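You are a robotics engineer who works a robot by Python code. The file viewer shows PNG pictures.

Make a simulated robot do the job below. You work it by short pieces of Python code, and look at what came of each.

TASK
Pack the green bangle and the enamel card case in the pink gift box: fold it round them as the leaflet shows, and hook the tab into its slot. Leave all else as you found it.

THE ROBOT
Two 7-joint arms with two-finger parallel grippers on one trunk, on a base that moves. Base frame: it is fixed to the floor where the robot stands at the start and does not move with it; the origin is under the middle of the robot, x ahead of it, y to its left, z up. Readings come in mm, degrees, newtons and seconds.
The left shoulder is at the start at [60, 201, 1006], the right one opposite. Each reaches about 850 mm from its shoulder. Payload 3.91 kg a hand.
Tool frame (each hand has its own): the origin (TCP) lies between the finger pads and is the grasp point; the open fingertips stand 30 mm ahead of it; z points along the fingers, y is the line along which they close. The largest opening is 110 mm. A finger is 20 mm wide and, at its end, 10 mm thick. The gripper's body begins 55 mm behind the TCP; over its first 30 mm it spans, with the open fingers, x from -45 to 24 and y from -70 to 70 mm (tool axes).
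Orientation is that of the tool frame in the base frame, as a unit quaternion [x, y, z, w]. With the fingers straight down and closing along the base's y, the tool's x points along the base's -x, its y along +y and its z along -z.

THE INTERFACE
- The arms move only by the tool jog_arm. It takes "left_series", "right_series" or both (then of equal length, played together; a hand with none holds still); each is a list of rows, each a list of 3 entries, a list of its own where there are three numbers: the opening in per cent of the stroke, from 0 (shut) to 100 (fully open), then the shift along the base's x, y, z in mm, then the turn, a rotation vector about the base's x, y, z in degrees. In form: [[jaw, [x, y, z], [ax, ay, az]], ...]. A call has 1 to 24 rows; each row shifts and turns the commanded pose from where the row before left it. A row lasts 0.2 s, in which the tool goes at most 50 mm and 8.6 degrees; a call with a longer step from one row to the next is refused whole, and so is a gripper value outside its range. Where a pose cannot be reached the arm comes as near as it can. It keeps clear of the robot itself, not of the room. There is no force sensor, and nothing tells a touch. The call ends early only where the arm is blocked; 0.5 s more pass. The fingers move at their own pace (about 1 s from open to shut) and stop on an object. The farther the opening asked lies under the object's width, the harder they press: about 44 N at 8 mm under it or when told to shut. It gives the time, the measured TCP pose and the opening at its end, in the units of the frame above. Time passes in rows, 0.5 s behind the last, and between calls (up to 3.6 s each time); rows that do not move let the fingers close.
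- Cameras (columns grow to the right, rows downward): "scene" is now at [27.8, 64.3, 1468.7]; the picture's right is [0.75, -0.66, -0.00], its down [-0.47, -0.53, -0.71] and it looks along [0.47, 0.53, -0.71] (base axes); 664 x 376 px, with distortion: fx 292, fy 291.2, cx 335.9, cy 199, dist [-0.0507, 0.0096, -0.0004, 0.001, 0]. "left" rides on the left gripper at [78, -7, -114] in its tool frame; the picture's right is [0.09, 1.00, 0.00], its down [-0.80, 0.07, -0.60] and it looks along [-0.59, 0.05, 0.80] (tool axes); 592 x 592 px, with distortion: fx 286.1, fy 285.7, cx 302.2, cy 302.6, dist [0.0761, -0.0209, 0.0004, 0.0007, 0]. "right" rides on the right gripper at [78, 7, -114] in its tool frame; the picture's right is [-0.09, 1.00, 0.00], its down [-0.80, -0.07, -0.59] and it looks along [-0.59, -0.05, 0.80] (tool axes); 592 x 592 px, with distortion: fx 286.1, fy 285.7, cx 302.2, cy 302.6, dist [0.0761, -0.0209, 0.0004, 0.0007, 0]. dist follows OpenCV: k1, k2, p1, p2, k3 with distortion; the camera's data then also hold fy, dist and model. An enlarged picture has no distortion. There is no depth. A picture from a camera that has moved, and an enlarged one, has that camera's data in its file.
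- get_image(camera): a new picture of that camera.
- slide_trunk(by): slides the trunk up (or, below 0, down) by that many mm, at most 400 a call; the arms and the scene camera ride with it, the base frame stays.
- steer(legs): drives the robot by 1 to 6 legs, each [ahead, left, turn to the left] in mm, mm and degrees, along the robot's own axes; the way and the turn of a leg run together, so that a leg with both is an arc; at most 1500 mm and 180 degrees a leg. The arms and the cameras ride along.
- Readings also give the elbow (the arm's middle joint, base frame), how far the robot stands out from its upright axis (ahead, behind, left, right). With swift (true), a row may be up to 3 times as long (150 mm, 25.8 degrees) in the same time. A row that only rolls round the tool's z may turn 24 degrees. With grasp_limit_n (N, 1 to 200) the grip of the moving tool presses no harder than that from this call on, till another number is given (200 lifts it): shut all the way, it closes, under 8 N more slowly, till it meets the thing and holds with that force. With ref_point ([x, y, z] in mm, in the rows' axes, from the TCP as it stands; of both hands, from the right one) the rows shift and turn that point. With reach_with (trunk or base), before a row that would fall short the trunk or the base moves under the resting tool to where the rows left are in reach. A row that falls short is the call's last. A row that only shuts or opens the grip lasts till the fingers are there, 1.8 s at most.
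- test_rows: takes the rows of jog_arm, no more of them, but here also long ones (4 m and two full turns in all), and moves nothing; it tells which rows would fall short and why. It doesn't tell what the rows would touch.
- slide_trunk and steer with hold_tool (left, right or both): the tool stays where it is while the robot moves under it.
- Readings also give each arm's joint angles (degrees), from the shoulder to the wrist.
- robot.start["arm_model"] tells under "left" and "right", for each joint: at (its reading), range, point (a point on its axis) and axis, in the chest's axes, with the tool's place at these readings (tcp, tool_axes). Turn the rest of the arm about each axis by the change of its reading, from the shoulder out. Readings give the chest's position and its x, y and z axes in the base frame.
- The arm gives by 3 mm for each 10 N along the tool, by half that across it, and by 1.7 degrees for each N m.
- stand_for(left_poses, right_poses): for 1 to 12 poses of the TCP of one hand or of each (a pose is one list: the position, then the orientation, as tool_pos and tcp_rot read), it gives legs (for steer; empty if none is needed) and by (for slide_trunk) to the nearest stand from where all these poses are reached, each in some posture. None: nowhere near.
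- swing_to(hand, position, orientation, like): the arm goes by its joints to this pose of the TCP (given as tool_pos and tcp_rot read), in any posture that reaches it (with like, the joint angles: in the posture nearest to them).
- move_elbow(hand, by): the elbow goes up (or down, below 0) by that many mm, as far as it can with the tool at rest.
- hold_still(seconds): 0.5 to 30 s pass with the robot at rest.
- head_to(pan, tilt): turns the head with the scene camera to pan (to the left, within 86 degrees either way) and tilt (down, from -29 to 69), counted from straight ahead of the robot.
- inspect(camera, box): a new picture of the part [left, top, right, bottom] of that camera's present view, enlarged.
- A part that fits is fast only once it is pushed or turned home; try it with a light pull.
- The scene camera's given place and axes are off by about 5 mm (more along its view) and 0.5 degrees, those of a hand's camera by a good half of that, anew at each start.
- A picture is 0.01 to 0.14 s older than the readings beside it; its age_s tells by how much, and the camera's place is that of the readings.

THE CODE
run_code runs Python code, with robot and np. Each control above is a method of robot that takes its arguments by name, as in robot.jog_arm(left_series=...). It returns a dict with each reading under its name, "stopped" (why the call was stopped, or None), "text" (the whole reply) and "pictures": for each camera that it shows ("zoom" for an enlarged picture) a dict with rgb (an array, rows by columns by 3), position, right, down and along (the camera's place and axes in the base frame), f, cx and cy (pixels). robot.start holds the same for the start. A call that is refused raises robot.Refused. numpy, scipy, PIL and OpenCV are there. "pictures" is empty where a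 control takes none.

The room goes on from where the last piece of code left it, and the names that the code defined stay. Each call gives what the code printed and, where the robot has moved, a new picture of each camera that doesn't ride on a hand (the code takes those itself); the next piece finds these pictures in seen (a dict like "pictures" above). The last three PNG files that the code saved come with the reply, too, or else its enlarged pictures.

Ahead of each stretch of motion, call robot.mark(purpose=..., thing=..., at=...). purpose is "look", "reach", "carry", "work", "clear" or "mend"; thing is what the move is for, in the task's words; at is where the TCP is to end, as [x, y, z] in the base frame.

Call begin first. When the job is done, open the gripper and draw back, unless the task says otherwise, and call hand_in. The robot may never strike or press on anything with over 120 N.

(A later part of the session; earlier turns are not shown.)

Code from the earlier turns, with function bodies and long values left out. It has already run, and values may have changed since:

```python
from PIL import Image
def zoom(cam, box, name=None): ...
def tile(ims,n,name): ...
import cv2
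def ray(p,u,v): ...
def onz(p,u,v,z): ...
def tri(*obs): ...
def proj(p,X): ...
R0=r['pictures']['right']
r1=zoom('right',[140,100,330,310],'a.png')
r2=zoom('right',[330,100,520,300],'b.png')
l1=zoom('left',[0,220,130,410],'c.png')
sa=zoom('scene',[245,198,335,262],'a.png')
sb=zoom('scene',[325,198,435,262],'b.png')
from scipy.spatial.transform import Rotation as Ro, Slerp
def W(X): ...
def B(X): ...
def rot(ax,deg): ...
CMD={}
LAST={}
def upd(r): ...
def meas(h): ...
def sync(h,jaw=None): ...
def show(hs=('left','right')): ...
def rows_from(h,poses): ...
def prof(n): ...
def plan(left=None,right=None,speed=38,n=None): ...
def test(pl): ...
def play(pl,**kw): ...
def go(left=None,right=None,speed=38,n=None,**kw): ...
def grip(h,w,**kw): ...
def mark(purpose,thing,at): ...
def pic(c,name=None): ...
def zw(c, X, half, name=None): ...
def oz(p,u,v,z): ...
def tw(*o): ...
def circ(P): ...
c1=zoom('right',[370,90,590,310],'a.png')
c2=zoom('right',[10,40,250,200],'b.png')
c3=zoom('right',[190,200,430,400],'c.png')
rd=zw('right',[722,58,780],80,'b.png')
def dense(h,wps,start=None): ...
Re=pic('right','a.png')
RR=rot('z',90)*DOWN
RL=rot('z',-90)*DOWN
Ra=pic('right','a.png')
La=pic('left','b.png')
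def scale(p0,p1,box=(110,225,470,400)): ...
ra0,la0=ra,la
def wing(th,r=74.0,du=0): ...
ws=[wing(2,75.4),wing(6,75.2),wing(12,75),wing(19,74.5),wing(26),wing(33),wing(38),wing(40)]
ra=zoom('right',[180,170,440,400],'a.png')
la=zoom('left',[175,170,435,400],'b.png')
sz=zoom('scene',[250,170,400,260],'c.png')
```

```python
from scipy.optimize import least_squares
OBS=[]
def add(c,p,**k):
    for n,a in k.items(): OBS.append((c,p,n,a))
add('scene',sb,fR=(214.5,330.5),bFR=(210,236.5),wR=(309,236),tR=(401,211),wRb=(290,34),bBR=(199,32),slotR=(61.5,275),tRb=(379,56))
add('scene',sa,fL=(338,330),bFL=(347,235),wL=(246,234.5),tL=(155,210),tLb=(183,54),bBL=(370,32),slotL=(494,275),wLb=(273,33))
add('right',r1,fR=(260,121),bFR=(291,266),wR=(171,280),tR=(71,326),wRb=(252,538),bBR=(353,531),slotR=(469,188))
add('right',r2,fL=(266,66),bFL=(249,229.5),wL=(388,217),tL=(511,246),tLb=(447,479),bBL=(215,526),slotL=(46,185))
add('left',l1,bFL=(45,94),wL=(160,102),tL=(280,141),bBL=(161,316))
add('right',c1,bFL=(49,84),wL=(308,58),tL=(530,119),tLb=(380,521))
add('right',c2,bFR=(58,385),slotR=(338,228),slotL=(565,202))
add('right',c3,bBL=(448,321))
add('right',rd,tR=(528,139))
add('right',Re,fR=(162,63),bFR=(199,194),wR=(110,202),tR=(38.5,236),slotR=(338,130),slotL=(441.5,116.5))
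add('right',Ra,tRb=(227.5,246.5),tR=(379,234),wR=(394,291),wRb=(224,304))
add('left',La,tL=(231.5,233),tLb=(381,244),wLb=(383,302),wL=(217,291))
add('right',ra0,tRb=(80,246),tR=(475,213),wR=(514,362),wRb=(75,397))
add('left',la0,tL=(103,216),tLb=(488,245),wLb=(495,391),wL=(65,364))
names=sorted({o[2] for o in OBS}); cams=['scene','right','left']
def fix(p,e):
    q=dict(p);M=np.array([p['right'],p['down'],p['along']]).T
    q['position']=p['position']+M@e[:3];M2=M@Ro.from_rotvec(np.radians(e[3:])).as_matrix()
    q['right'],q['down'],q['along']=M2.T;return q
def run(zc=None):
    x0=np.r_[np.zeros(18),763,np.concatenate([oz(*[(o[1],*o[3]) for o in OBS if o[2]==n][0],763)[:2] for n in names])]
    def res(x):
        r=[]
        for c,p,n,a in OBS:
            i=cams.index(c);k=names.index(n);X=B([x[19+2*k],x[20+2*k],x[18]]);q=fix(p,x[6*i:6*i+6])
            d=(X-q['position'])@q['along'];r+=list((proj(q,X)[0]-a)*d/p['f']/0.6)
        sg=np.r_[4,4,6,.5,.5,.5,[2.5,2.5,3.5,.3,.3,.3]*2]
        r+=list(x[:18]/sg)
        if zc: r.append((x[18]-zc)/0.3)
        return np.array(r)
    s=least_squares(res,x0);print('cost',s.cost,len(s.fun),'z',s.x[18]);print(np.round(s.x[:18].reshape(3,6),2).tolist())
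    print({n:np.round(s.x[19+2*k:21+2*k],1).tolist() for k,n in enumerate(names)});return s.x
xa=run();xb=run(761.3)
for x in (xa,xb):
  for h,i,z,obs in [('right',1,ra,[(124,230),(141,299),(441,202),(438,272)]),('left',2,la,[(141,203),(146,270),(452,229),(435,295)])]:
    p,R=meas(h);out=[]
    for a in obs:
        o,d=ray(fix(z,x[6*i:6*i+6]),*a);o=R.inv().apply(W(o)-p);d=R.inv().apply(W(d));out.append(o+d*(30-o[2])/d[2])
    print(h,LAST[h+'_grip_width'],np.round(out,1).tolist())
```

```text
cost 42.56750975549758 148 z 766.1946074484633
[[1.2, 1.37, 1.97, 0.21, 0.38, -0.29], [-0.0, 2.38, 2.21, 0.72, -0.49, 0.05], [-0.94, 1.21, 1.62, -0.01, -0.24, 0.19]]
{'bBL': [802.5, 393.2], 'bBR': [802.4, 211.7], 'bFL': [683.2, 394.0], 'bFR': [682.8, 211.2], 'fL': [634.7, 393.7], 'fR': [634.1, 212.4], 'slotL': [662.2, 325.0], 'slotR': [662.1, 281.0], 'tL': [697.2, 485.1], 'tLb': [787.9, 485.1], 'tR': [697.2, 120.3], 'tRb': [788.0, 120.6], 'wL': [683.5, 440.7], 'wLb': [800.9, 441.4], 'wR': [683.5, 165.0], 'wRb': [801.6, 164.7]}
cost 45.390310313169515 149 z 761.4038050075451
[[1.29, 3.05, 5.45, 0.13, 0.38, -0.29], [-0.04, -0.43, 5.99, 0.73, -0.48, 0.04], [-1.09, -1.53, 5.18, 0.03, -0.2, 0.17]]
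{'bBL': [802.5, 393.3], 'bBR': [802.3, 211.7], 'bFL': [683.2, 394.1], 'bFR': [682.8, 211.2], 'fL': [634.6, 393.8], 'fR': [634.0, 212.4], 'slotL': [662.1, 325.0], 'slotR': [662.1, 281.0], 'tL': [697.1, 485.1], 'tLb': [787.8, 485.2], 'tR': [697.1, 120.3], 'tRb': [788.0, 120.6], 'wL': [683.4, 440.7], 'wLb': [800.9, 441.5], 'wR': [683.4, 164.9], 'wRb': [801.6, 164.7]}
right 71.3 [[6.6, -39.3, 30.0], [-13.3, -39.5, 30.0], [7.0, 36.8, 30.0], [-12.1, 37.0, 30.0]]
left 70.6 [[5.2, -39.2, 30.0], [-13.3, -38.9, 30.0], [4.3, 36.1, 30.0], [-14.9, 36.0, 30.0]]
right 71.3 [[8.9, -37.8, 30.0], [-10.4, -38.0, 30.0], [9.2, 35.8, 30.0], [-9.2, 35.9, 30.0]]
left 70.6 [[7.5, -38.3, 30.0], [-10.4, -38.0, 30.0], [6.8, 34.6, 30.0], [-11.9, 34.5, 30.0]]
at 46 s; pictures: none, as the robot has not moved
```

```python
xc=run(764.8); CE={c:xc[6*i:6*i+6] for i,c in enumerate(cams)}
ZT=763.3; ZC=764.8; TIP=26.5
def pic(c,name=None):
    p=robot.get_image(camera=c)['pictures'][c]
    if name: Image.fromarray(p['rgb']).save(name)
    q=fix(p,CE[c]);q['raw']=p;return q
def zoom(cam, box, name=None):
    z=robot.inspect(camera=cam, box=[int(b) for b in box])['pictures']['zoom']
    if name: Image.fromarray(z['rgb']).save(name)
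    q=fix(z,CE[cam]);q['raw']=z;return q
def show(hs=('left','right')):
    for h in hs:
        p,R=meas(h); c=CMD[h]
        print(h,'tcp',p,'tip',p+R.apply([0,0,TIP]),'err',p-c[0],'rerr',np.degrees((R*c[1].inv()).as_rotvec()),'w',LAST[h+'_grip_width'],'q',np.array(LAST[h+'_joint angles']))
szf=fix(sz,CE['scene'])
for n,a in [('fL',(182,353)),('fR',(471,354)),('bFL',(188,286)),('bFR',(468,288)),('tL',(52,266)),('tR',(605,269)),('bBL',(206,140)),('bBR',(461,142))]: print(n,oz(szf,*a,ZC))
print('bangle',circ(np.array([oz(szf,*a,ZC+21) for a in [(220,194),(316,194),(268,157),(268,233)]])))
print('case',[oz(szf,*a,ZC+20) for a in [(350,135),(442,136),(447,255),(348,254)]])
se=zoom('scene',[205,225,445,300],'a.png')
for a in [(30,187),(300,190),(600,193)]: print(oz(se,*a,ZT))
print(oz(fix(Ra,CE['right']),560,150,ZT),oz(fix(Ra,CE['right']),510,285,ZT),oz(fix(La,CE['left']),30,100,ZT),oz(fix(La,CE['left']),100,275,ZT),oz(fix(R0,CE['right']),300,98,ZT))
```

```text
cost 42.796678673420516 149 z 764.8295774150766
[[1.23, 1.85, 2.96, 0.19, 0.38, -0.29], [-0.01, 1.58, 3.28, 0.73, -0.49, 0.05], [-0.99, 0.43, 2.64, 0.0, -0.23, 0.19]]
{'bBL': [802.5, 393.2], 'bBR': [802.4, 211.7], 'bFL': [683.2, 394.0], 'bFR': [682.8, 211.2], 'fL': [634.7, 393.8], 'fR': [634.1, 212.4], 'slotL': [662.2, 325.0], 'slotR': [662.1, 281.0], 'tL': [697.2, 485.1], 'tLb': [787.9, 485.2], 'tR': [697.2, 120.3], 'tRb': [788.0, 120.6], 'wL': [683.4, 440.7], 'wLb': [800.9, 441.4], 'wR': [683.5, 164.9], 'wRb': [801.6, 164.7]}
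fL [634.5 398.3 764.8]
fR [633.9 216.5 764.8]
bFL [682.8 399.  764.8]
bFR [681.5 216.  764.8]
tL [697.8 490.1 764.8]
tR [696.  124.6 764.8]
bBL [802.3 397.2 764.8]
bBR [801.  215.1 764.8]
bangle (array([741.2, 348.5]), np.float64(62.95876610950736))
case [array([791.8, 294.2, 784.8]), array([791.1, 230.1, 784.8]), array([694.4, 230.3, 784.8]), array([695. , 294.4, 784.8])]
[612.2 587.6 763.3]
[609.2 334.3 763.3]
[606.2  52.5 763.3]
[612.4  87.6 763.3] [609.9 166.2 763.3] [610.2 539.7 763.3] [609.2 446.9 763.3] [606.3 290.7 763.3]
at 46 s; pictures: a.png
```

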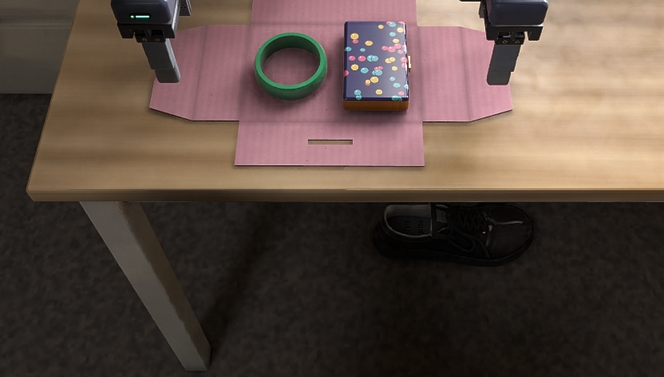

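```python
def tcp_of(pt,R,loc): # TCP such that the tool point loc lies at pt
    return np.array(pt,float)-R.apply(loc)
RS=rot('x',40)*RR*rot('x',15); print(RS.apply([0,0,1]),RS.apply([1,0,0]))
if RS.apply([0,0,1])[0]<0: RS=rot('x',40)*RR*rot('x',-15)
LEAD=[-10,0,TIP]
pre=tcp_of([585,100,800],RS,LEAD)
pl=plan(left=[([744,440,850],RL,0),([743,345,850],RL,0),([742.5,336.5,812],RL,0)],right=[([720,110,865],rot('x',10)*RR,0),([640,80,850],rot('x',28)*RR,0),(pre,RS,0)],speed=30)
print(RS.apply([0,0,1]),pre,len(pl['left']));test(pl)
```

```text
[ 0.3  0.6 -0.7] [-0.  -0.8 -0.6]
[ 0.3  0.6 -0.7] [578.1  75.9 813.2] 10
every row is in reach
at 46 s; pictures: scene
```

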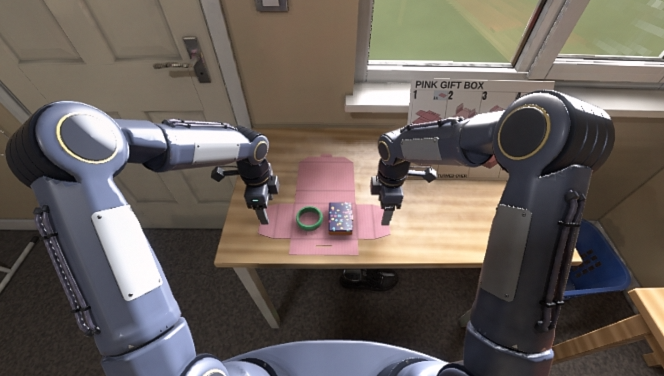

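```python
mark('reach','base of the pink gift box',[742.5,338.5,787])
pl=plan(left=[([744,440,848],RL,0),([743,350,845],RL,0),([743,338.5,815],RL,0),([743,338.5,797],RL,0)],right=[([720,110,865],rot('x',10)*RR,0),([640,80,850],rot('x',28)*RR,0),(pre,RS,0)],speed=28)
pl['left']+=[([743,338.5,790],RL,0),([743,338.5,787],RL,0)];pl['right']+=[pl['right'][-1]]*2
play(pl,grasp_limit_n=20)
sz=zoom('scene',[250,170,430,290],'a.png')
```

```text
left tcp [741.3 337.9 813.8] tip [741.3 337.5 787.3] err [-1.7 -0.6 26.8] rerr [-0.9 -0.  -0.1] w 26.4 q [ -7.3  54.7  14.8  86.2 -39.   53.2 -45.9]
right tcp [573.4  75.6 813.4] tip [580.2  92.1 793.8] err [-4.8 -0.3  0.2] rerr [0.  0.  0.2] w 15.3 q [  61.3   33.3   35.9  130.7   17.5   19.1 -134.6]
at 50 s; pictures: scene, a.png
```

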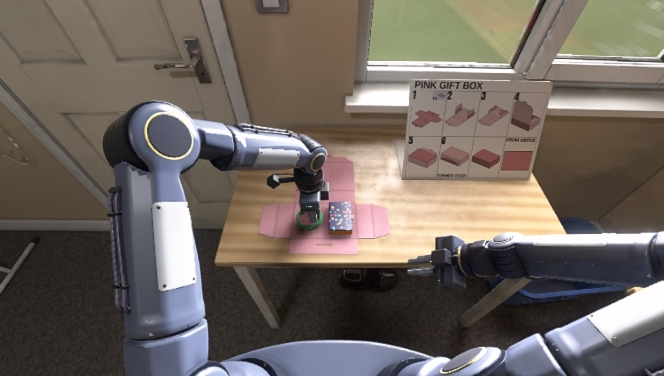

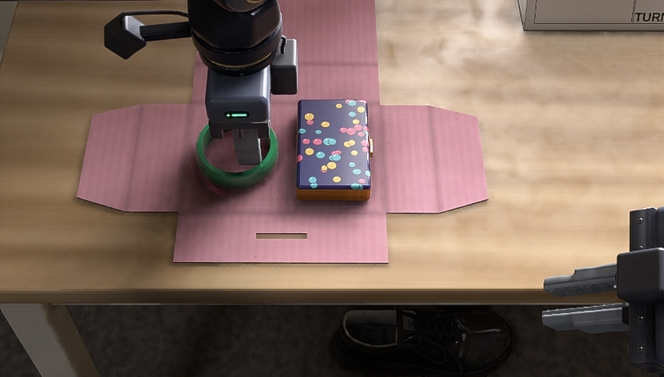

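```python
mark('mend','base of the pink gift box',[743,338.5,818])
play({'left':[([743,338.5,805],RL,0),([743,338.5,818],RL,0),([743,338.5,818],RL,0)],'right':[CMD['right']]*3},grasp_limit_n=200)
sz=zw('scene',[742,306,770],150,'a.png');la=pic('left','b.png')
```

```text
left tcp [742.  337.8 819.5] tip [741.9 337.8 793. ] err [-1.  -0.7  1.5] rerr [ 0.1  0.2 -0.2] w 0.1 q [ -8.2  53.7  14.5  86.5 -38.8  54.6 -45.5]
right tcp [576.5  76.3 815. ] tip [583.3  92.7 795.4] err [-1.6  0.4  1.8] rerr [0.  0.  0.2] w 0.2 q [  60.8   32.4   35.1  131.1   20.2   19.4 -137.3]
at 51 s; pictures: scene, a.png, b.png
```

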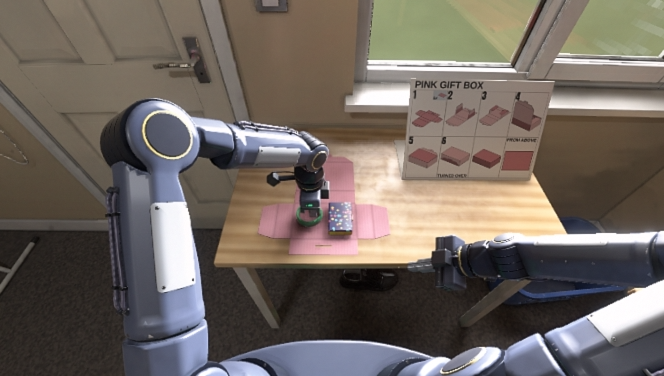

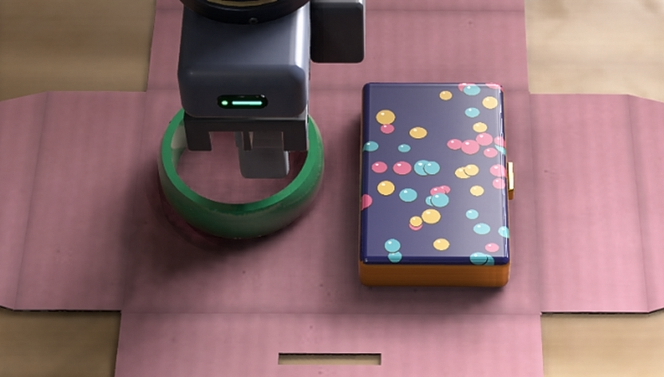

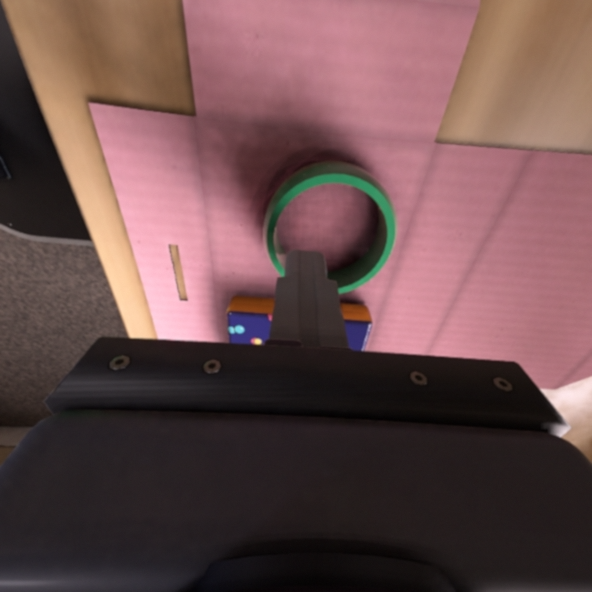

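```python
print(circ(np.array([oz(la,*a,786.5) for a in [(274.5,235),(387.5,235),(331,183),(345,286)]])))
for a in [(89,102),(195,115),(437,142)]: print(oz(la,*a,ZC))
```

```text
(array([755.2, 348. ]), np.float64(61.13834491255405))
[635.5 397.5 764.8]
[683.6 397.5 764.8]
[803.8 395.8 764.8]
at 51 s; pictures: none, as the robot has not moved
```

```python
mark('reach','base of the pink gift box',[750,340.5,787])
go(left=[([750,340.5,808],RL,0),([750,340.5,792],RL,0),([750,340.5,787],RL,0)],n=5)
if meas('left')[0][2]<794:
    mark('work','pink gift box, slid to the table edge',[638,340.5,787])
    go(left=[([638,340.5,787],RL,0)],speed=14)
sz=zoom('scene',[240,170,440,300],'a.png');la=pic('left','b.png')
```

```text
left tcp [749.4 337.9 792.4] tip [749.3 337.9 765.9] err [-0.6 -2.6  5.4] rerr [ 0.1  0.2 -0.2] w 0.1 q [ -7.6  57.4  13.2  84.9 -40.   51.9 -45.7]
left tcp [637.8 339.7 792.7] tip [638.  339.7 766.2] err [-0.2 -0.8  5.7] rerr [-0.  -0.3 -0.2] w 0.1 q [-13.4  47.6   9.5 109.8 -44.1  38.7 -31. ]
at 55 s; pictures: scene, a.png, b.png
```

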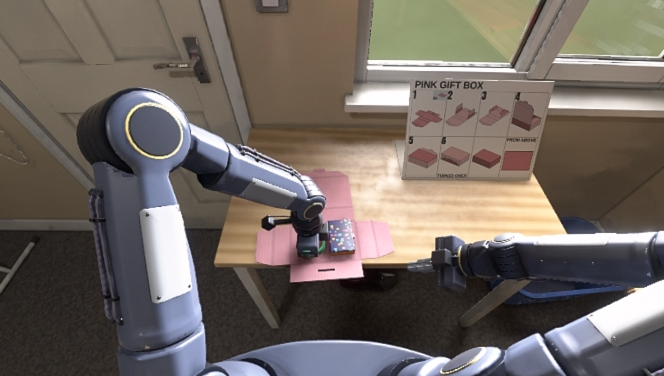

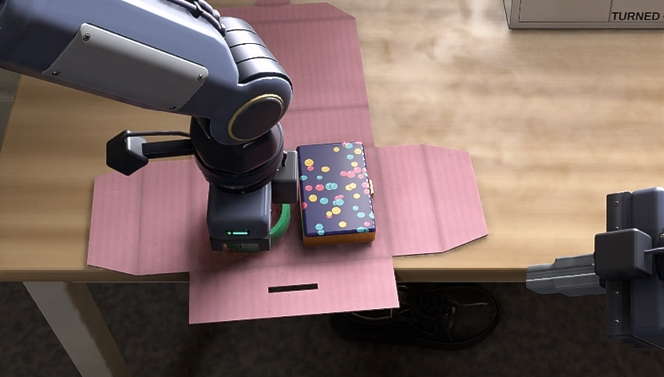

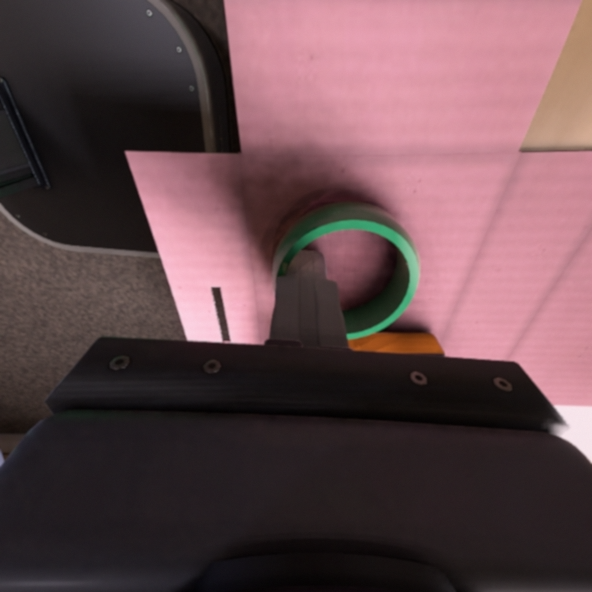

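```python
for n,a in [('fL',(189,323)),('fR',(399,306)),('bFL',(190,272)),('bFR',(392,256)),('tL',(87,264)),('tR',(488,235)),('tRb',(469,152)),('bBR',(374,147))]: print(n,oz(sz,*a,ZC))
print(circ(np.array([oz(la,*a,786.5) for a in [(289,268),(408,280),(350,230),(362,332)]])))
for a in [(125,151),(241,153),(520,151)]: print(oz(la,*a,ZC))
print('case',[oz(sz,*a,ZC+21) for a in [(297,147),(365,142),(375,231),(304,237)]])
```

```text
fL [558.7 387.  764.8]
fR [573.9 205.8 764.8]
bFL [605.9 390.5 764.8]
bFR [621.4 209.2 764.8]
tL [613.7 483.6 764.8]
tR [642.6 119.4 764.8]
tRb [733.9 126.6 764.8]
bBR [739.7 220.4 764.8]
(array([657.9, 337.6]), np.float64(61.09464738633427))
[556.9 385.9 764.8]
[605.6 390.1 764.8]
[724.2 399.1 764.8]
case [array([725.6, 296.3, 785.8]), array([731.5, 230.7, 785.8]), array([635.5, 225.2, 785.8]), array([629.6, 288.8, 785.8])]
at 55 s; pictures: none, as the robot has not moved
```

```python
R5=rot('z',4.9)*RR
mark('mend','pink gift box, slid to the table edge',[689,130,790])
pl=plan(right=[([625,95,835],rot('x',22)*R5,110),([680,126,830],rot('x',4)*R5,110),([689,130.3,805],R5,110)],left=[([640,340,799],RL,0)],speed=28)
print(len(pl['right']));play(pl,grasp_limit_n=200)
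ra=zoom('right',[180,170,440,400],'a.png')
```

```text
11
left tcp [638.7 339.4 800.4] tip [638.7 339.4 773.9] err [-1.3 -0.6  1.4] rerr [ 0.   0.  -0.2] w 0.1 q [-13.3  46.6  10.4 109.4 -42.9  40.5 -32. ]
right tcp [686.9 130.4 805.6] tip [686.9 130.4 779.1] err [-2.1  0.1  0.6] rerr [-0.1 -0.1 -0. ] w 109.4 q [-13.3  42.8  -8.4 104.6 -23.6  37.8 -68.8]
at 58 s; pictures: scene, a.png
```

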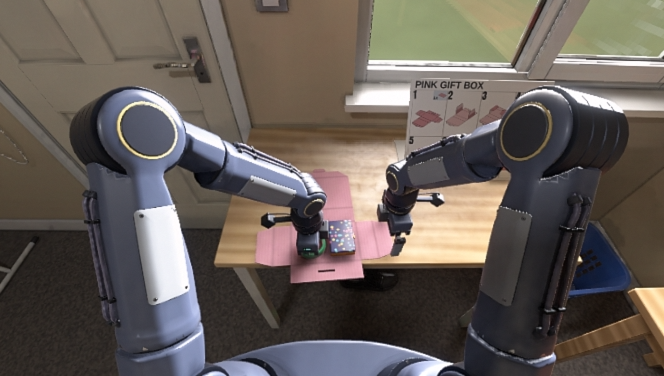

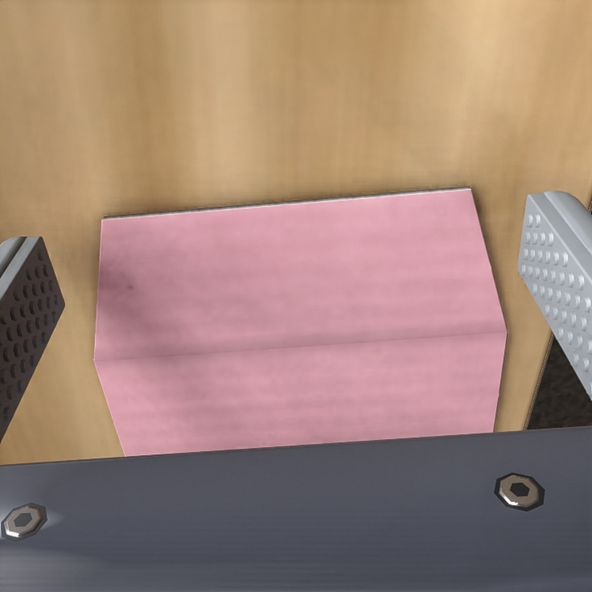

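```python
print(oz(ra,102,219,ZC),oz(ra,471,189,ZC))
go(right=[([689.5,131.5,787],R5,110)],n=4)
grip('right',85,grasp_limit_n=11)
if 96<LAST['right_grip_width']<105:
    mark('work','pink gift box, slid to the table edge',[631.5,131,787])
    go(right=[([631.5,131,787],RR,85)],left=[([636,340,799],RL,0)],speed=9)
sz=zoom('scene',[240,170,440,300],'a.png');la=pic('left','b.png');ra=pic('right','c.png')
```

```text
[732.5 127.3 764.8] [641.7 119.8 764.8]
right tcp [685.4 131.4 790.2] tip [685.5 131.4 763.7] err [-4.1 -0.1  3.2] rerr [-0.1 -0.1 -0. ] w 109.3 q [-12.9  45.1  -8.7 104.3 -24.   35.7 -68.2]
right tcp [685.5 131.5 790.2] tip [685.5 131.5 763.7] err [-4.   0.   3.2] rerr [-0.1 -0.1 -0.1] w 101.4 q [-13.   45.1  -8.7 104.3 -24.1  35.7 -68.1]
left tcp [635.5 338.9 800.1] tip [635.5 338.9 773.6] err [-0.5 -1.1  1.1] rerr [ 0.   0.  -0.2] w 0.1 q [-13.6  46.4  10.3 110.1 -43.1  40.1 -31.4]
right tcp [630.4 129.7 789.6] tip [630.6 129.7 763.1] err [-1.1 -1.3  2.6] rerr [ 0.2 -0.6 -0. ] w 100.6 q [-17.9  40.6 -13.  116.9 -25.6  27.6 -59.3]
at 62 s; pictures: scene, a.png, b.png, c.png
```

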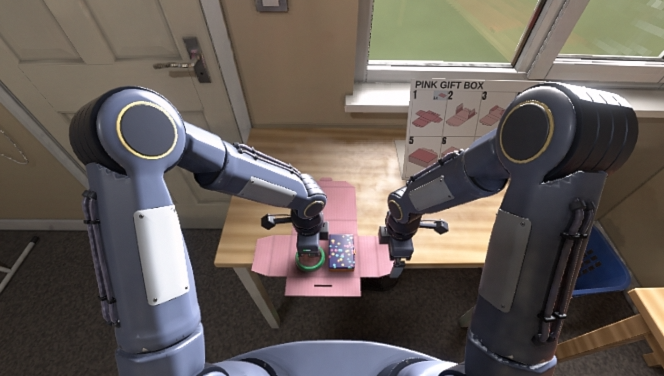

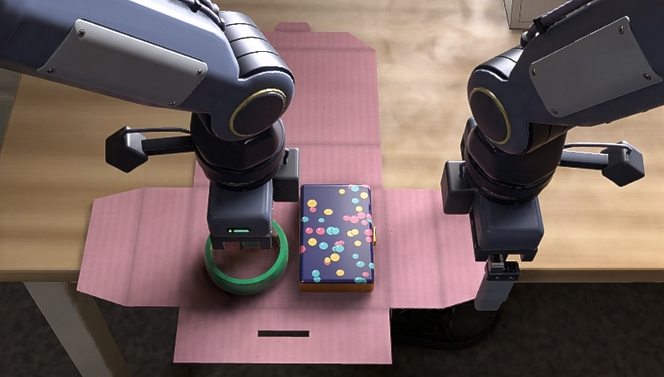

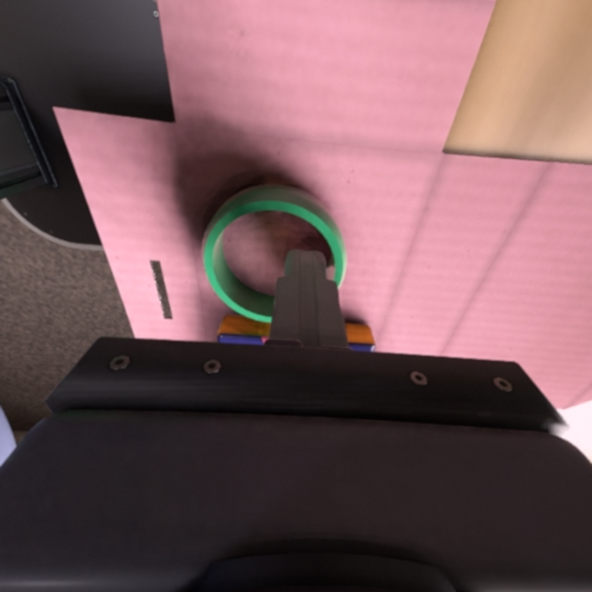

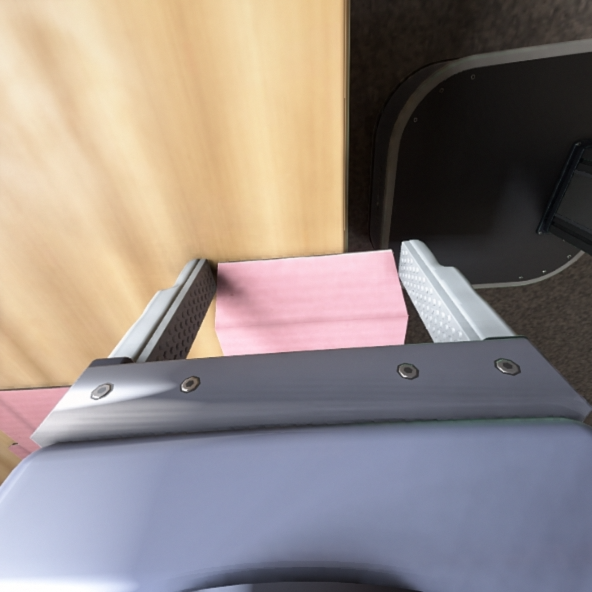

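```python
for n,a in [('fL',(173,362)),('fR',(392,364)),('bFL',(178,307)),('bFR',(389,308)),('tL',(77,290)),('tLb',(94,199)),('wR',(445,308)),('bBL',(193,187))]: print(n,oz(sz,*a,ZC))
print('bangle',circ(np.array([oz(la,*a,786.5) for a in [(213,255),(336,255),(275,210),(255,313)]])))
for a in [(53,107),(174,122),(444,152)]: print(oz(la,*a,ZC))
print([oz(ra,*a,ZC) for a in [(218,264),(391,250.5),(408,315),(215,331)]],'edge',[oz(ra,*a,ZT) for a in [(344,250),(346,100),(348,250)]])
print('case',[oz(sz,*a,ZC+21) for a in [(301,185),(370,185),(375,282),(299,282)]])
```

```text
fL [525.4 397.7 764.8]
fR [523.5 215.4 764.8]
bFL [573.4 398.4 764.8]
bFR [572.4 215.2 764.8]
tL [589.1 488.6 764.8]
tLb [680.6 488.6 764.8]
wR [572.4 166.5 764.8]
bBL [693.9 396.3 764.8]
bangle (array([620.6, 340.5]), np.float64(61.84917992283304))
[526.  397.2 764.8]
[574.1 397.1 764.8]
[694.  395.3 764.8]
[array([677.2, 123.8, 764.8]), array([586. , 123.8, 764.8]), array([572.4, 167.3, 764.8]), array([691.8, 170.5, 764.8])] edge [array([609.7, 122. , 763.3]), array([608.8,  59.4, 763.3]), array([607.6, 122.2, 763.3])]
case [array([683.6, 292.6, 785.8]), array([683.6, 228.4, 785.8]), array([587. , 228. , 785.8]), array([587. , 293.3, 785.8])]
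at 62 s; pictures: none, as the robot has not moved
```

```python
mark('reach','right side wall of the pink gift box',tcp_of([593,126,751],RS,LEAD))
play({'left':[([635.5,340.5,792],RL,0),([635.5,340.5,787],RL,0)],'right':[([631.5,131,787],RR,110),([631.5,131,787],RR,110)]},grasp_limit_n=200)
go(right=[([630,122,805],RR,110),([605,95,822],rot('x',18)*RR*rot('x',-7 if (RR*rot('x',-7)).apply([0,0,1])[0]>0 else 7),0),(tcp_of([586,100,785],RS,LEAD),RS,0)],speed=26)
if LAST['right_grip_width']<3:
    go(right=[(tcp_of([591,104,757],RS,LEAD),RS,0),(tcp_of([593,124,751],RS,LEAD),RS,0)],speed=16)
sz=zw('scene',[600,160,765],110,'a.png');ra=pic('right','b.png')
```

```text
left tcp [634.4 339.9 791.6] tip [634.4 340.  765.1] err [-1.1 -0.6  4.6] rerr [ 0.2 -0.1 -0.2] w 0.1 q [-13.6  47.6   9.4 110.1 -44.   38.8 -30.8]
right tcp [628.1 129.3 789.3] tip [628.2 129.3 762.8] err [-3.4 -1.7  2.3] rerr [-0.1 -0.4 -0. ] w 109.2 q [-17.8  40.6 -13.  117.1 -25.5  27.6 -59.4]
right tcp [576.4  74.2 798.9] tip [583.3  90.6 779.2] err [-2.7 -1.7  0.7] rerr [-0.1  0.2 -0.2] w 0.0 q [  65.2   38.    39.8  130.2    4.4   16.4 -123.9]
right tcp [584.6  99.3 764.1] tip [591.3 115.7 744.4] err [-1.6 -0.6 -0.1] rerr [-0.2  0.3  0. ] w 0.0 q [  58.5   46.1   34.6  129.4    2.1    8.1 -122.8]
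at 67 s; pictures: scene, a.png, b.png
```

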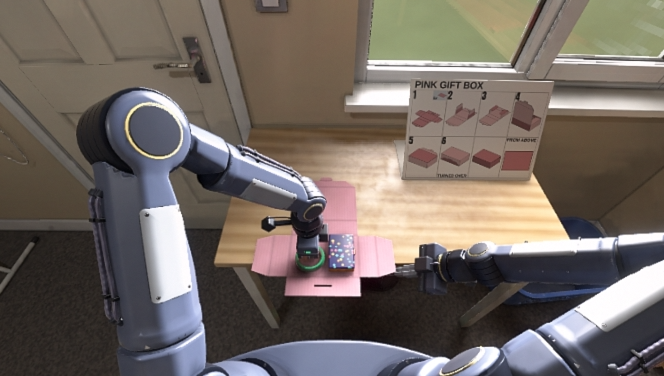

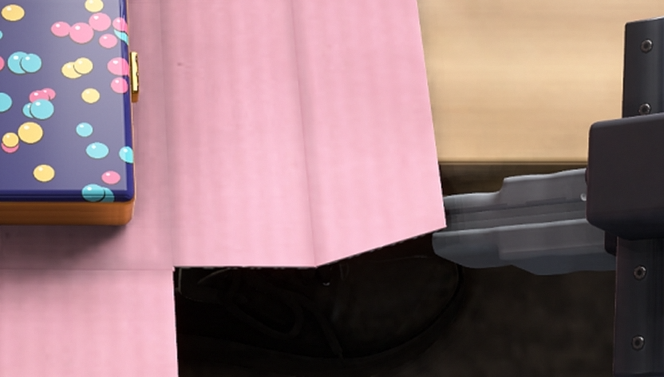

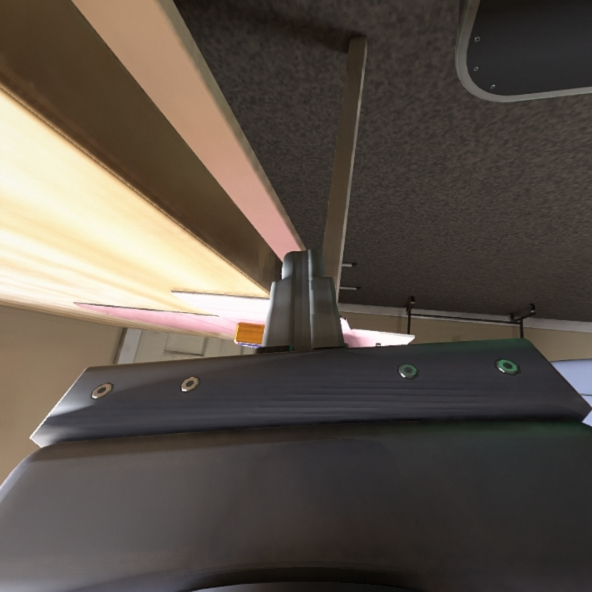

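```python
def rl(u,v,z,R=None): R=R or RS; return (tcp_of([u,v,z],R,LEAD),R,0)
RS0=rot('x',36)*RR
mark('work','right side wall of the pink gift box',rl(632,215,802,RS0)[0])
go(right=[rl(594,136,753),rl(596,141,773),rl(602,150,794),rl(616,168,809),rl(628,194,808),rl(632,215,802,RS0)],speed=14)
sz=zw('scene',[630,260,785],150,'a.png');ra=pic('right','b.png');la=pic('left','c.png')
```

```text
right tcp [630.3 190.2 818.3] tip [630.2 205.8 796.9] err [-1.7 -1.1  0.7] rerr [0.1 0.3 0.2] w 0.0 q [  17.4   39.5   17.8  116.8   10.6   26.9 -103.2]
at 71 s; pictures: scene, a.png, b.png, c.png
```

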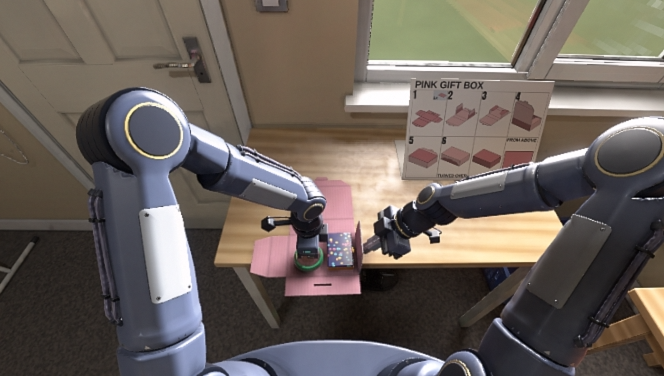

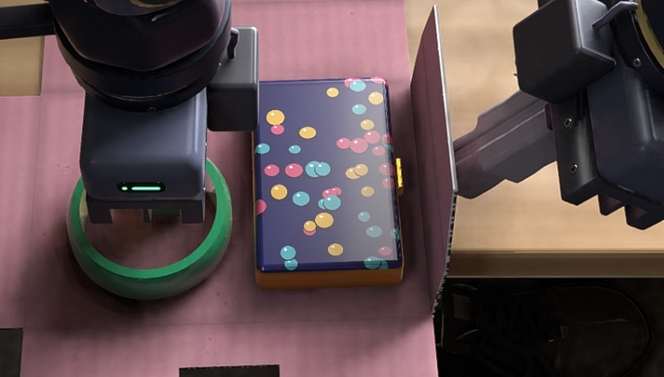

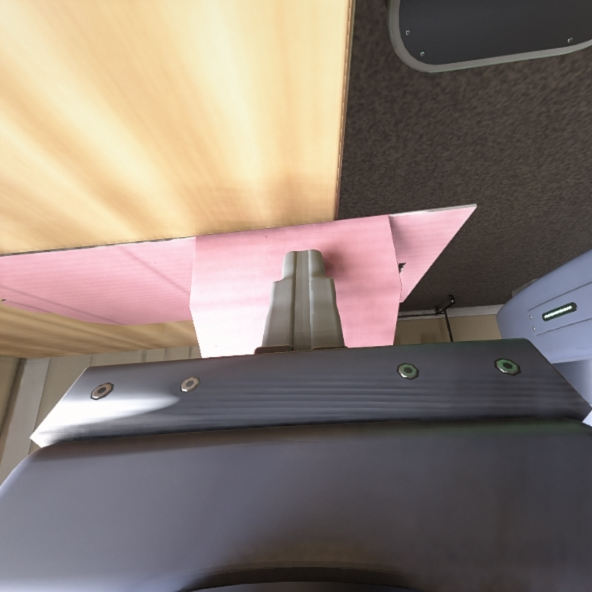

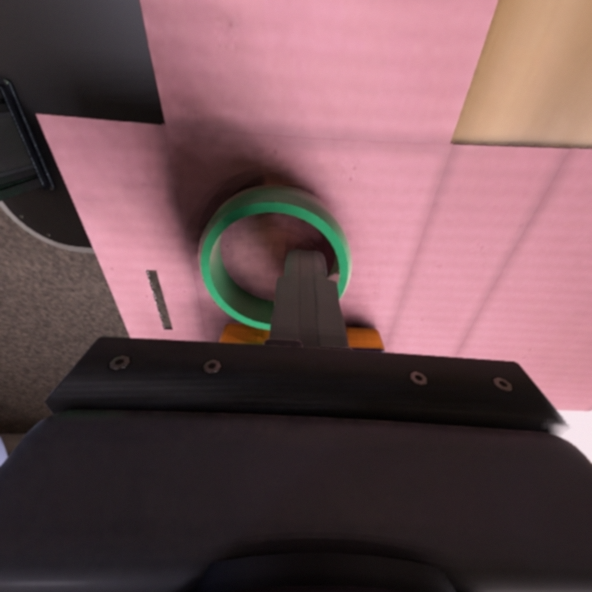

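```python
mark('work','right side wall of the pink gift box',rl(632,232,798,RS0)[0])
go(right=[rl(632,225,801,RS0),rl(632,233,798,RS0)],n=4)
s_over=zw('scene',[630,260,785],150,'a.png')
mark('clear','right side wall of the pink gift box',rl(632,175,800,RS0)[0])
go(right=[rl(632,210,802,RS0),rl(632,178,800,RS0)],n=6)
sz=zw('scene',[630,230,785],150,'b.png');ra=pic('right','c.png')
```

```text
right tcp [631.1 206.9 815.8] tip [631.  222.5 794.4] err [-0.9 -2.4  2.2] rerr [0.1 0.2 0.2] w 0.0 q [  14.8   41.1   17.8  116.8   10.8   24.6 -101.3]
right tcp [630.  153.  817.2] tip [629.9 168.7 795.8] err [-2.  -1.3  1.6] rerr [0.3 0.3 0.2] w 0.0 q [  23.8   38.    18.4  116.1    9.2   30.5 -107.1]
at 73 s; pictures: scene, a.png, b.png, c.png
```

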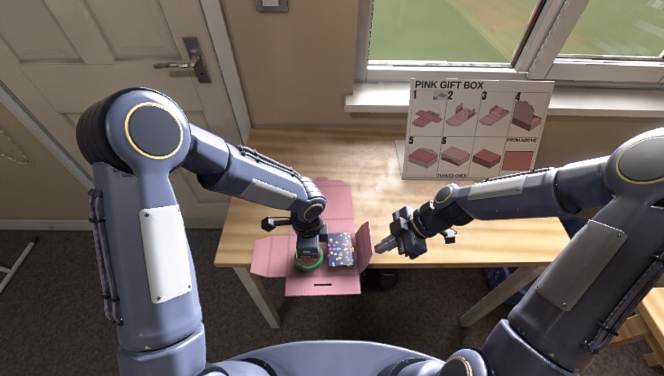

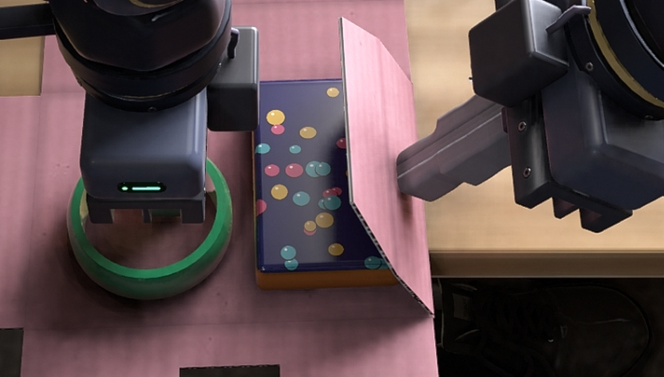

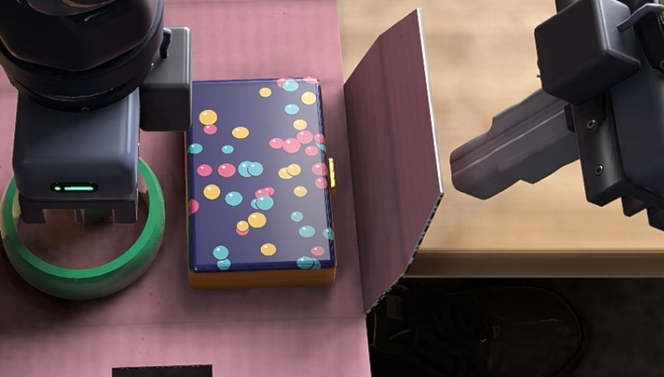

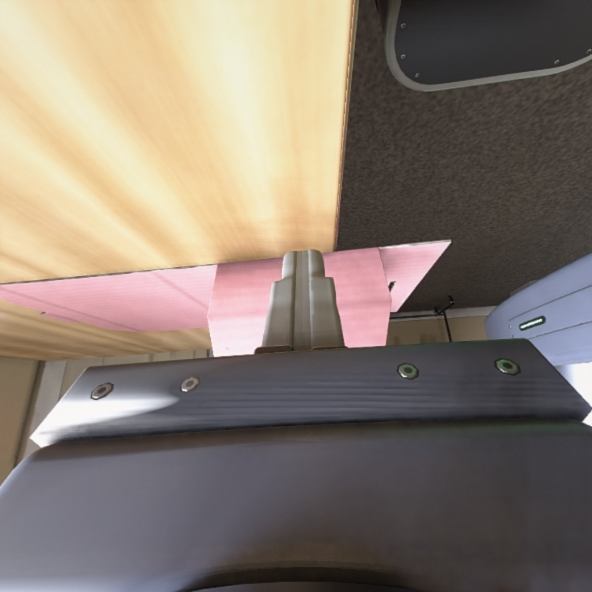

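```python
BX=dict(u=633,v=306,yaw=0,wR=0,fR=0,wL=0,fL=0,F=0,Bk=0,lid=0,lip=0,tab=0,pitch=0,dz=0)
HB,HW,WH,FL_,FH,BH,LL,LP,TB=59.8,91.2,46.6,44.4,48.4,48.4,121.5,26.5,14
def model(b):
    P={};R=rot('z',b['yaw'])*rot('y',-b['pitch']);o=np.array([b['u'],b['v'],ZC+b['dz']]);r=np.radians
    def put(n,x): P[n]=o+R.apply(x)
    for s,S in ((-1,'R'),(1,'L')):
        put('bF'+S,[-HB,s*HW,0]);put('bB'+S,[HB,s*HW,0])
        a=r(b['w'+S]);c=a+r(b['f'+S]);y=HW+WH*np.cos(a);z=WH*np.sin(a)
        put('w'+S,[-59,s*y,z]);put('w'+S+'b',[59,s*y,z]);y+=FL_*np.cos(c);z+=FL_*np.sin(c)
        put('t'+S,[-45.4,s*y,z]);put('t'+S+'b',[45.4,s*y,z])
        a=r(b['F']);put('f'+S,[-HB-FH*np.cos(a),s*HW,FH*np.sin(a)])
        for k,d in (('slot',20.5),('slot2',26.1)): put(k+S,[-HB-d*np.cos(a),s*22,d*np.sin(a)])
        a=r(b['Bk']);x=HB+BH*np.cos(a);z=BH*np.sin(a);put('k'+S,[x,s*HW,z])
        a+=r(b['lid']);x+=LL*np.cos(a);z+=LL*np.sin(a);put('lid'+S,[x,s*HW,z])
        a+=r(b['lip']);x+=LP*np.cos(a);z+=LP*np.sin(a);put('lip'+S,[x,s*60.6,z]);put('tab'+S,[x,s*20.5,z])
        a+=r(b['tab']);put('tm'+S,[x+7*np.cos(a),s*20,z+7*np.sin(a)]);x+=TB*np.cos(a);z+=TB*np.sin(a);put('tip'+S,[x,s*15.4,z])
    return P
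PAN=[['bFR','bFL','bBL','bBR'],['bFR','wR','wRb','bBR'],['wR','tR','tRb','wRb'],['bFL','wL','wLb','bBL'],['wL','tL','tLb','wLb'],['bFR','fR','fL','bFL'],['slotR','slotL','slot2L','slot2R'],['bBR','kR','kL','bBL'],['kR','lidR','lidL','kL'],['lidR','lipR','lipL','lidL'],['tabR','tmR','tipR','tipL','tmL','tabL']]
def fitb(obs,free,b=None,keep=True):
    b=dict(b or BX)
    def res(x):
        P=model({**b,**dict(zip(free,x))});out=[]
        for p,d in obs:
            for n,a in d.items():
                X=B(P[n]);out+=list((proj(p,X)[0]-a)*((X-p['position'])@p['along'])/p['f'])
        return out
    s=least_squares(res,[b[k]+0.01 for k in free]);b.update(zip(free,s.x))
    print({k:round(float(b[k]),1) for k in free},'rms %.2f'%np.sqrt(np.mean(s.fun**2)))
    if keep: BX.update(b)
    return b
def overlay(p,name,b=None):
    im=np.ascontiguousarray(p['rgb'].copy());P=model(b or BX)
    for pn in PAN:
        X=B([P[n] for n in pn])
        if ((X-p['position'])@p['along']).min()>10: cv2.polylines(im,[np.round(proj(p,X)*8).astype(np.int32)],True,(0,255,255),1,cv2.LINE_AA,3)
    Image.fromarray(im).save(name)
fitb([(sz,dict(bFR=(366,315),bBR=(344,86),tR=(443,193),tRb=(419,9),wR=(406,274),slotR=(212,366),slotL=(112,368))),(ra,dict(fR=(451,240),bFR=(380,247),bBR=(216,264)))],['u','v','yaw','wR','fR'],{**BX,'wR':70})
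fitb([(s_over,dict(tR=(352,205),tRb=(342,17),wR=(396,274)))],['wR','fR'],keep=False)
overlay(sz,'a.png')
```

```text
{'u': 634.5, 'v': 308.8, 'yaw': 1.8, 'wR': 73.5, 'fR': 0.3} rms 1.06
{'wR': 115.1, 'fR': 0.3} rms 0.64
at 73 s; pictures: a.png
```

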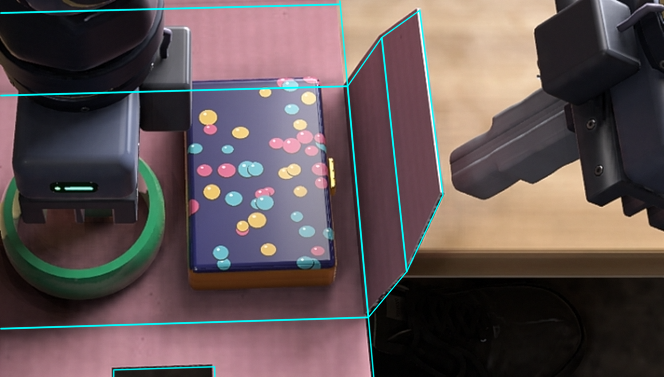

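```python
P=model(BX);print({k:P[k] for k in ['tL','bFL','bBL','tR']})
RSL=rot('x',-40)*RL*rot('x',15)
if RSL.apply([0,0,1])[0]<0: RSL=rot('x',-40)*RL*rot('x',-15)
RSL0=rot('x',-36)*RL
def ll(u,v,z,R=None): R=R or RSL; return (tcp_of([u,v,z],R,LEAD),R,0)
pl=plan(left=[([635,341,822],RL,0),([625,400,850],rot('x',-8)*RL,0),ll(592,505,800),ll(591,511,758),ll(592.5,491,751)],
        right=[rl(633,160,835,RS0),rl(636,180,876,rot('x',24)*RR),([640,250,900],rot('x',4)*RR,0),([641,268,850],RR,0),([641,268,816],RR,0)],speed=26)
pl['right']+=[([641,268,811],RR,0),([641,268,808],RR,0)];pl['left']+=[pl['left'][-1]]*2
print(len(pl['left']),min(np.linalg.norm(a[0]-b[0]) for a,b in zip(pl['left'],pl['right'])))
print(np.array([np.r_[a[0],b[0]] for a,b in zip(pl['left'],pl['right'])]))
test(pl)
```

```text
{'tL': array([583.4, 489.5, 764.8]), 'bFL': array([571.9, 398.1, 764.8]), 'bBL': array([691.4, 401.9, 764.8]), 'tR': array([592.9, 190.7, 852.1])}
17 194.86113129498224
[[635.4 340.6 800.5 632.2 147.2 824.6]
 [635.  341.  820.9 632.6 138.1 841. ]
 [632.7 354.4 836.4 633.4 137.4 859.7]
 [628.1 383.3 847.6 634.5 145.  880.5]
 [623.2 407.7 849.9 635.7 156.4 894.7]
 [617.2 430.3 848.5 636.7 170.3 897.2]
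 [610.1 453.6 845.4 637.7 191.  898.5]
 [602.6 476.3 840.8 638.6 214.4 899.3]
 [595.6 496.7 834.7 639.4 235.8 899.8]
 [589.8 513.6 827.2 640.  250.5 900. ]
 [586.  525.4 818.3 640.6 260.5 886. ]
 [584.7 531.6 803.3 641.  267.2 860. ]
 [584.2 535.  773.9 641.  268.  837.8]
 [584.9 525.2 765.8 641.  268.  822.6]
 [585.6 515.1 764.2 641.  268.  816. ]
 [585.6 515.1 764.2 641.  268.  811. ]
 [585.6 515.1 764.2 641.  268.  808. ]]
every row is in reach
at 73 s; pictures: scene
```

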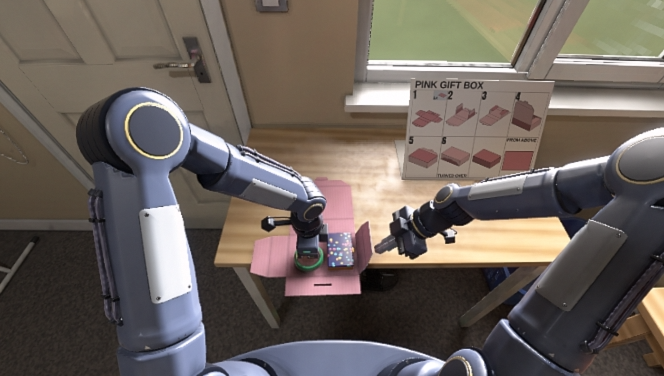

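```python
mark('reach','left side wall of the pink gift box',pl['left'][-1][0])
play(pl)
sz=zw('scene',[620,380,770],170,'a.png');ra=pic('right','b.png')
```

```text
left tcp [585.8 514.1 766.1] tip [592.7 497.5 746.6] err [ 0.2 -1.   1.9] rerr [-0.4 -0.1 -0.1] w 0.1 q [  70.9   46.4   41.4  125.   -11.6   17.7 -115.6]
right tcp [638.9 267.4 813.2] tip [638.8 267.5 786.7] err [-2.1 -0.6  5.2] rerr [ 0.1  0.2 -0.2] w 0.0 q [-28.1  48.   -1.1 105.  -26.9  39.8 -40. ]
at 78 s; pictures: scene, a.png, b.png
```

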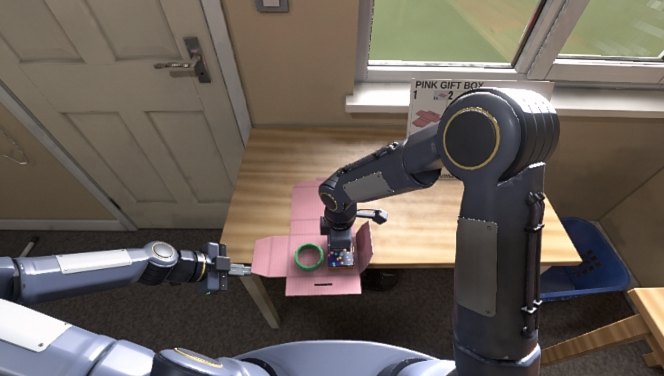

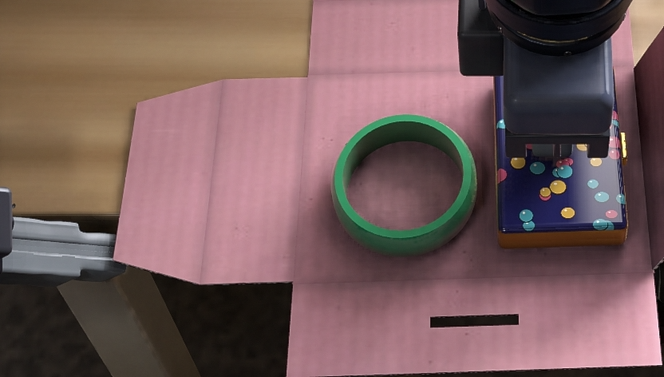

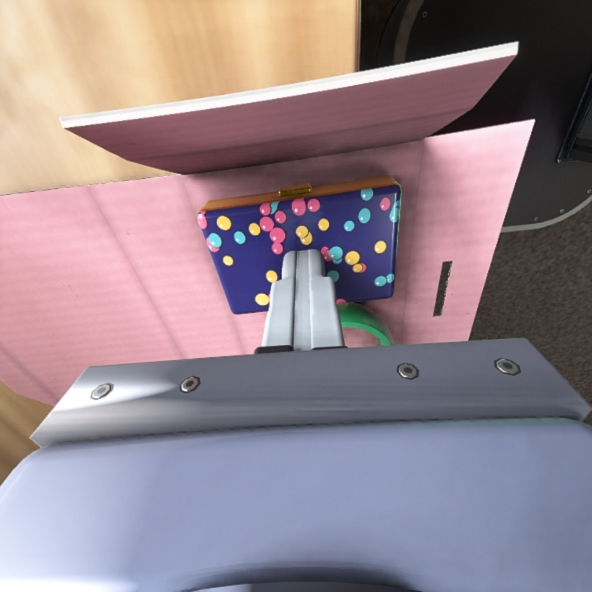

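```python
mark('work','left side wall of the pink gift box',ll(632,381,797,RSL0)[0])
go(left=[ll(593,478,753),ll(595,473,773),ll(601,464,794),ll(614,446,809),ll(627,421,808),ll(632,400,802,RSL0),ll(632,381,797,RSL0)],speed=15)
s_over=zw('scene',[630,350,785],150,'a.png')
mark('reach','left side flap of the pink gift box',ll(632,425,858,RSL0)[0])
go(left=[ll(632,405,806,RSL0),ll(632,422,830,RSL0),ll(632,426,860,RSL0)],speed=18)
sz=zw('scene',[630,370,800],150,'b.png');la=pic('left','c.png')
```

```text
left tcp [632.7 404.3 813.6] tip [632.7 388.6 792.3] err [ 0.7 -0.3  1. ] rerr [-0.3  0.1  0. ] w 0.1 q [ 33.1  41.8  31.6 116.3  -9.   29.  -89.9]
left tcp [630.9 448.1 876.6] tip [630.9 432.4 855.3] err [-1.1 -1.5  1. ] rerr [-0.3  0.1  0. ] w 0.1 q [ 42.1  30.9  38.6 114.7  -3.9  42.3 -94.2]
at 83 s; pictures: scene, a.png, b.png, c.png
```

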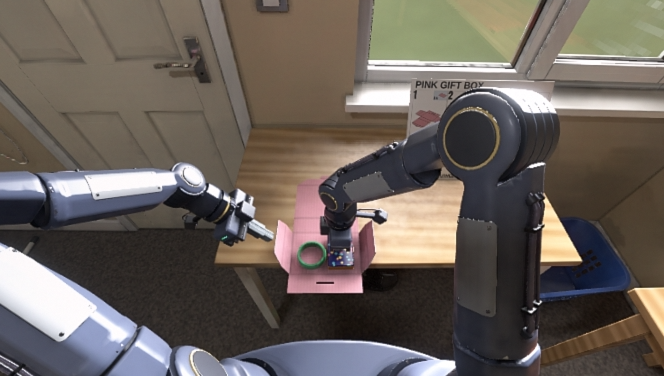

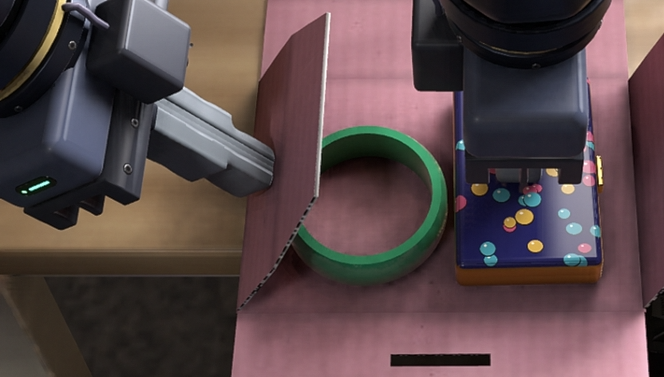

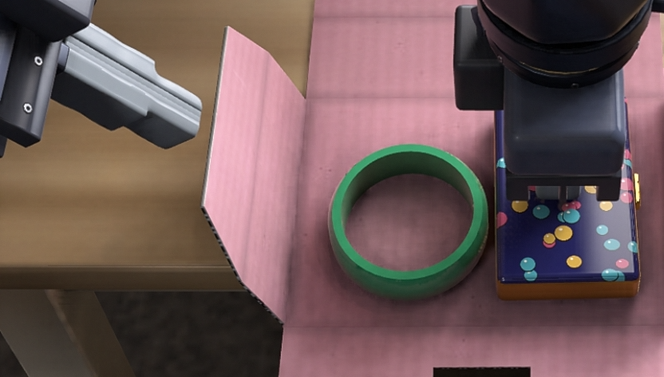

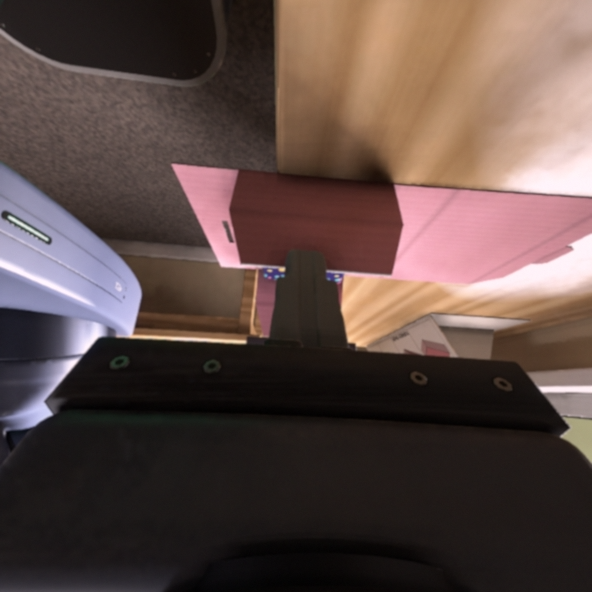

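```python
fitb([(sz,dict(bFL=(283,326),bBL=(305,100),tL=(202,207),tLb=(226,27),wL=(236,274),slotL=(433,367),slotR=(530,367))),(la,dict(fL=(172,164),bFL=(238,170),bBL=(394,184),tL=(241,266),tLb=(392,274),wL=(230,212),wLb=(402,226)))],['u','v','yaw','wL','fL'],{**BX,'wL':70})
fitb([(s_over,dict(tL=(318,196),tLb=(330,13),wL=(285,256)))],['wL','fL'],keep=False)
sf=zoom('scene',[250,170,400,310]);overlay(sf,'a.png')
print('bangle',circ(np.array([oz(sz,*a,786.5) for a in [(343,215),(475,215),(410,153),(408,271)]])))
```

```text
{'u': 639.6, 'v': 302.5, 'yaw': 0.1, 'wL': 73.5, 'fL': 1.1} rms 0.87
{'wL': 120.5, 'fL': -6.9} rms 2.69
bangle (array([626.4, 337. ]), np.float64(61.09191896588987))
at 83 s; pictures: a.png
```

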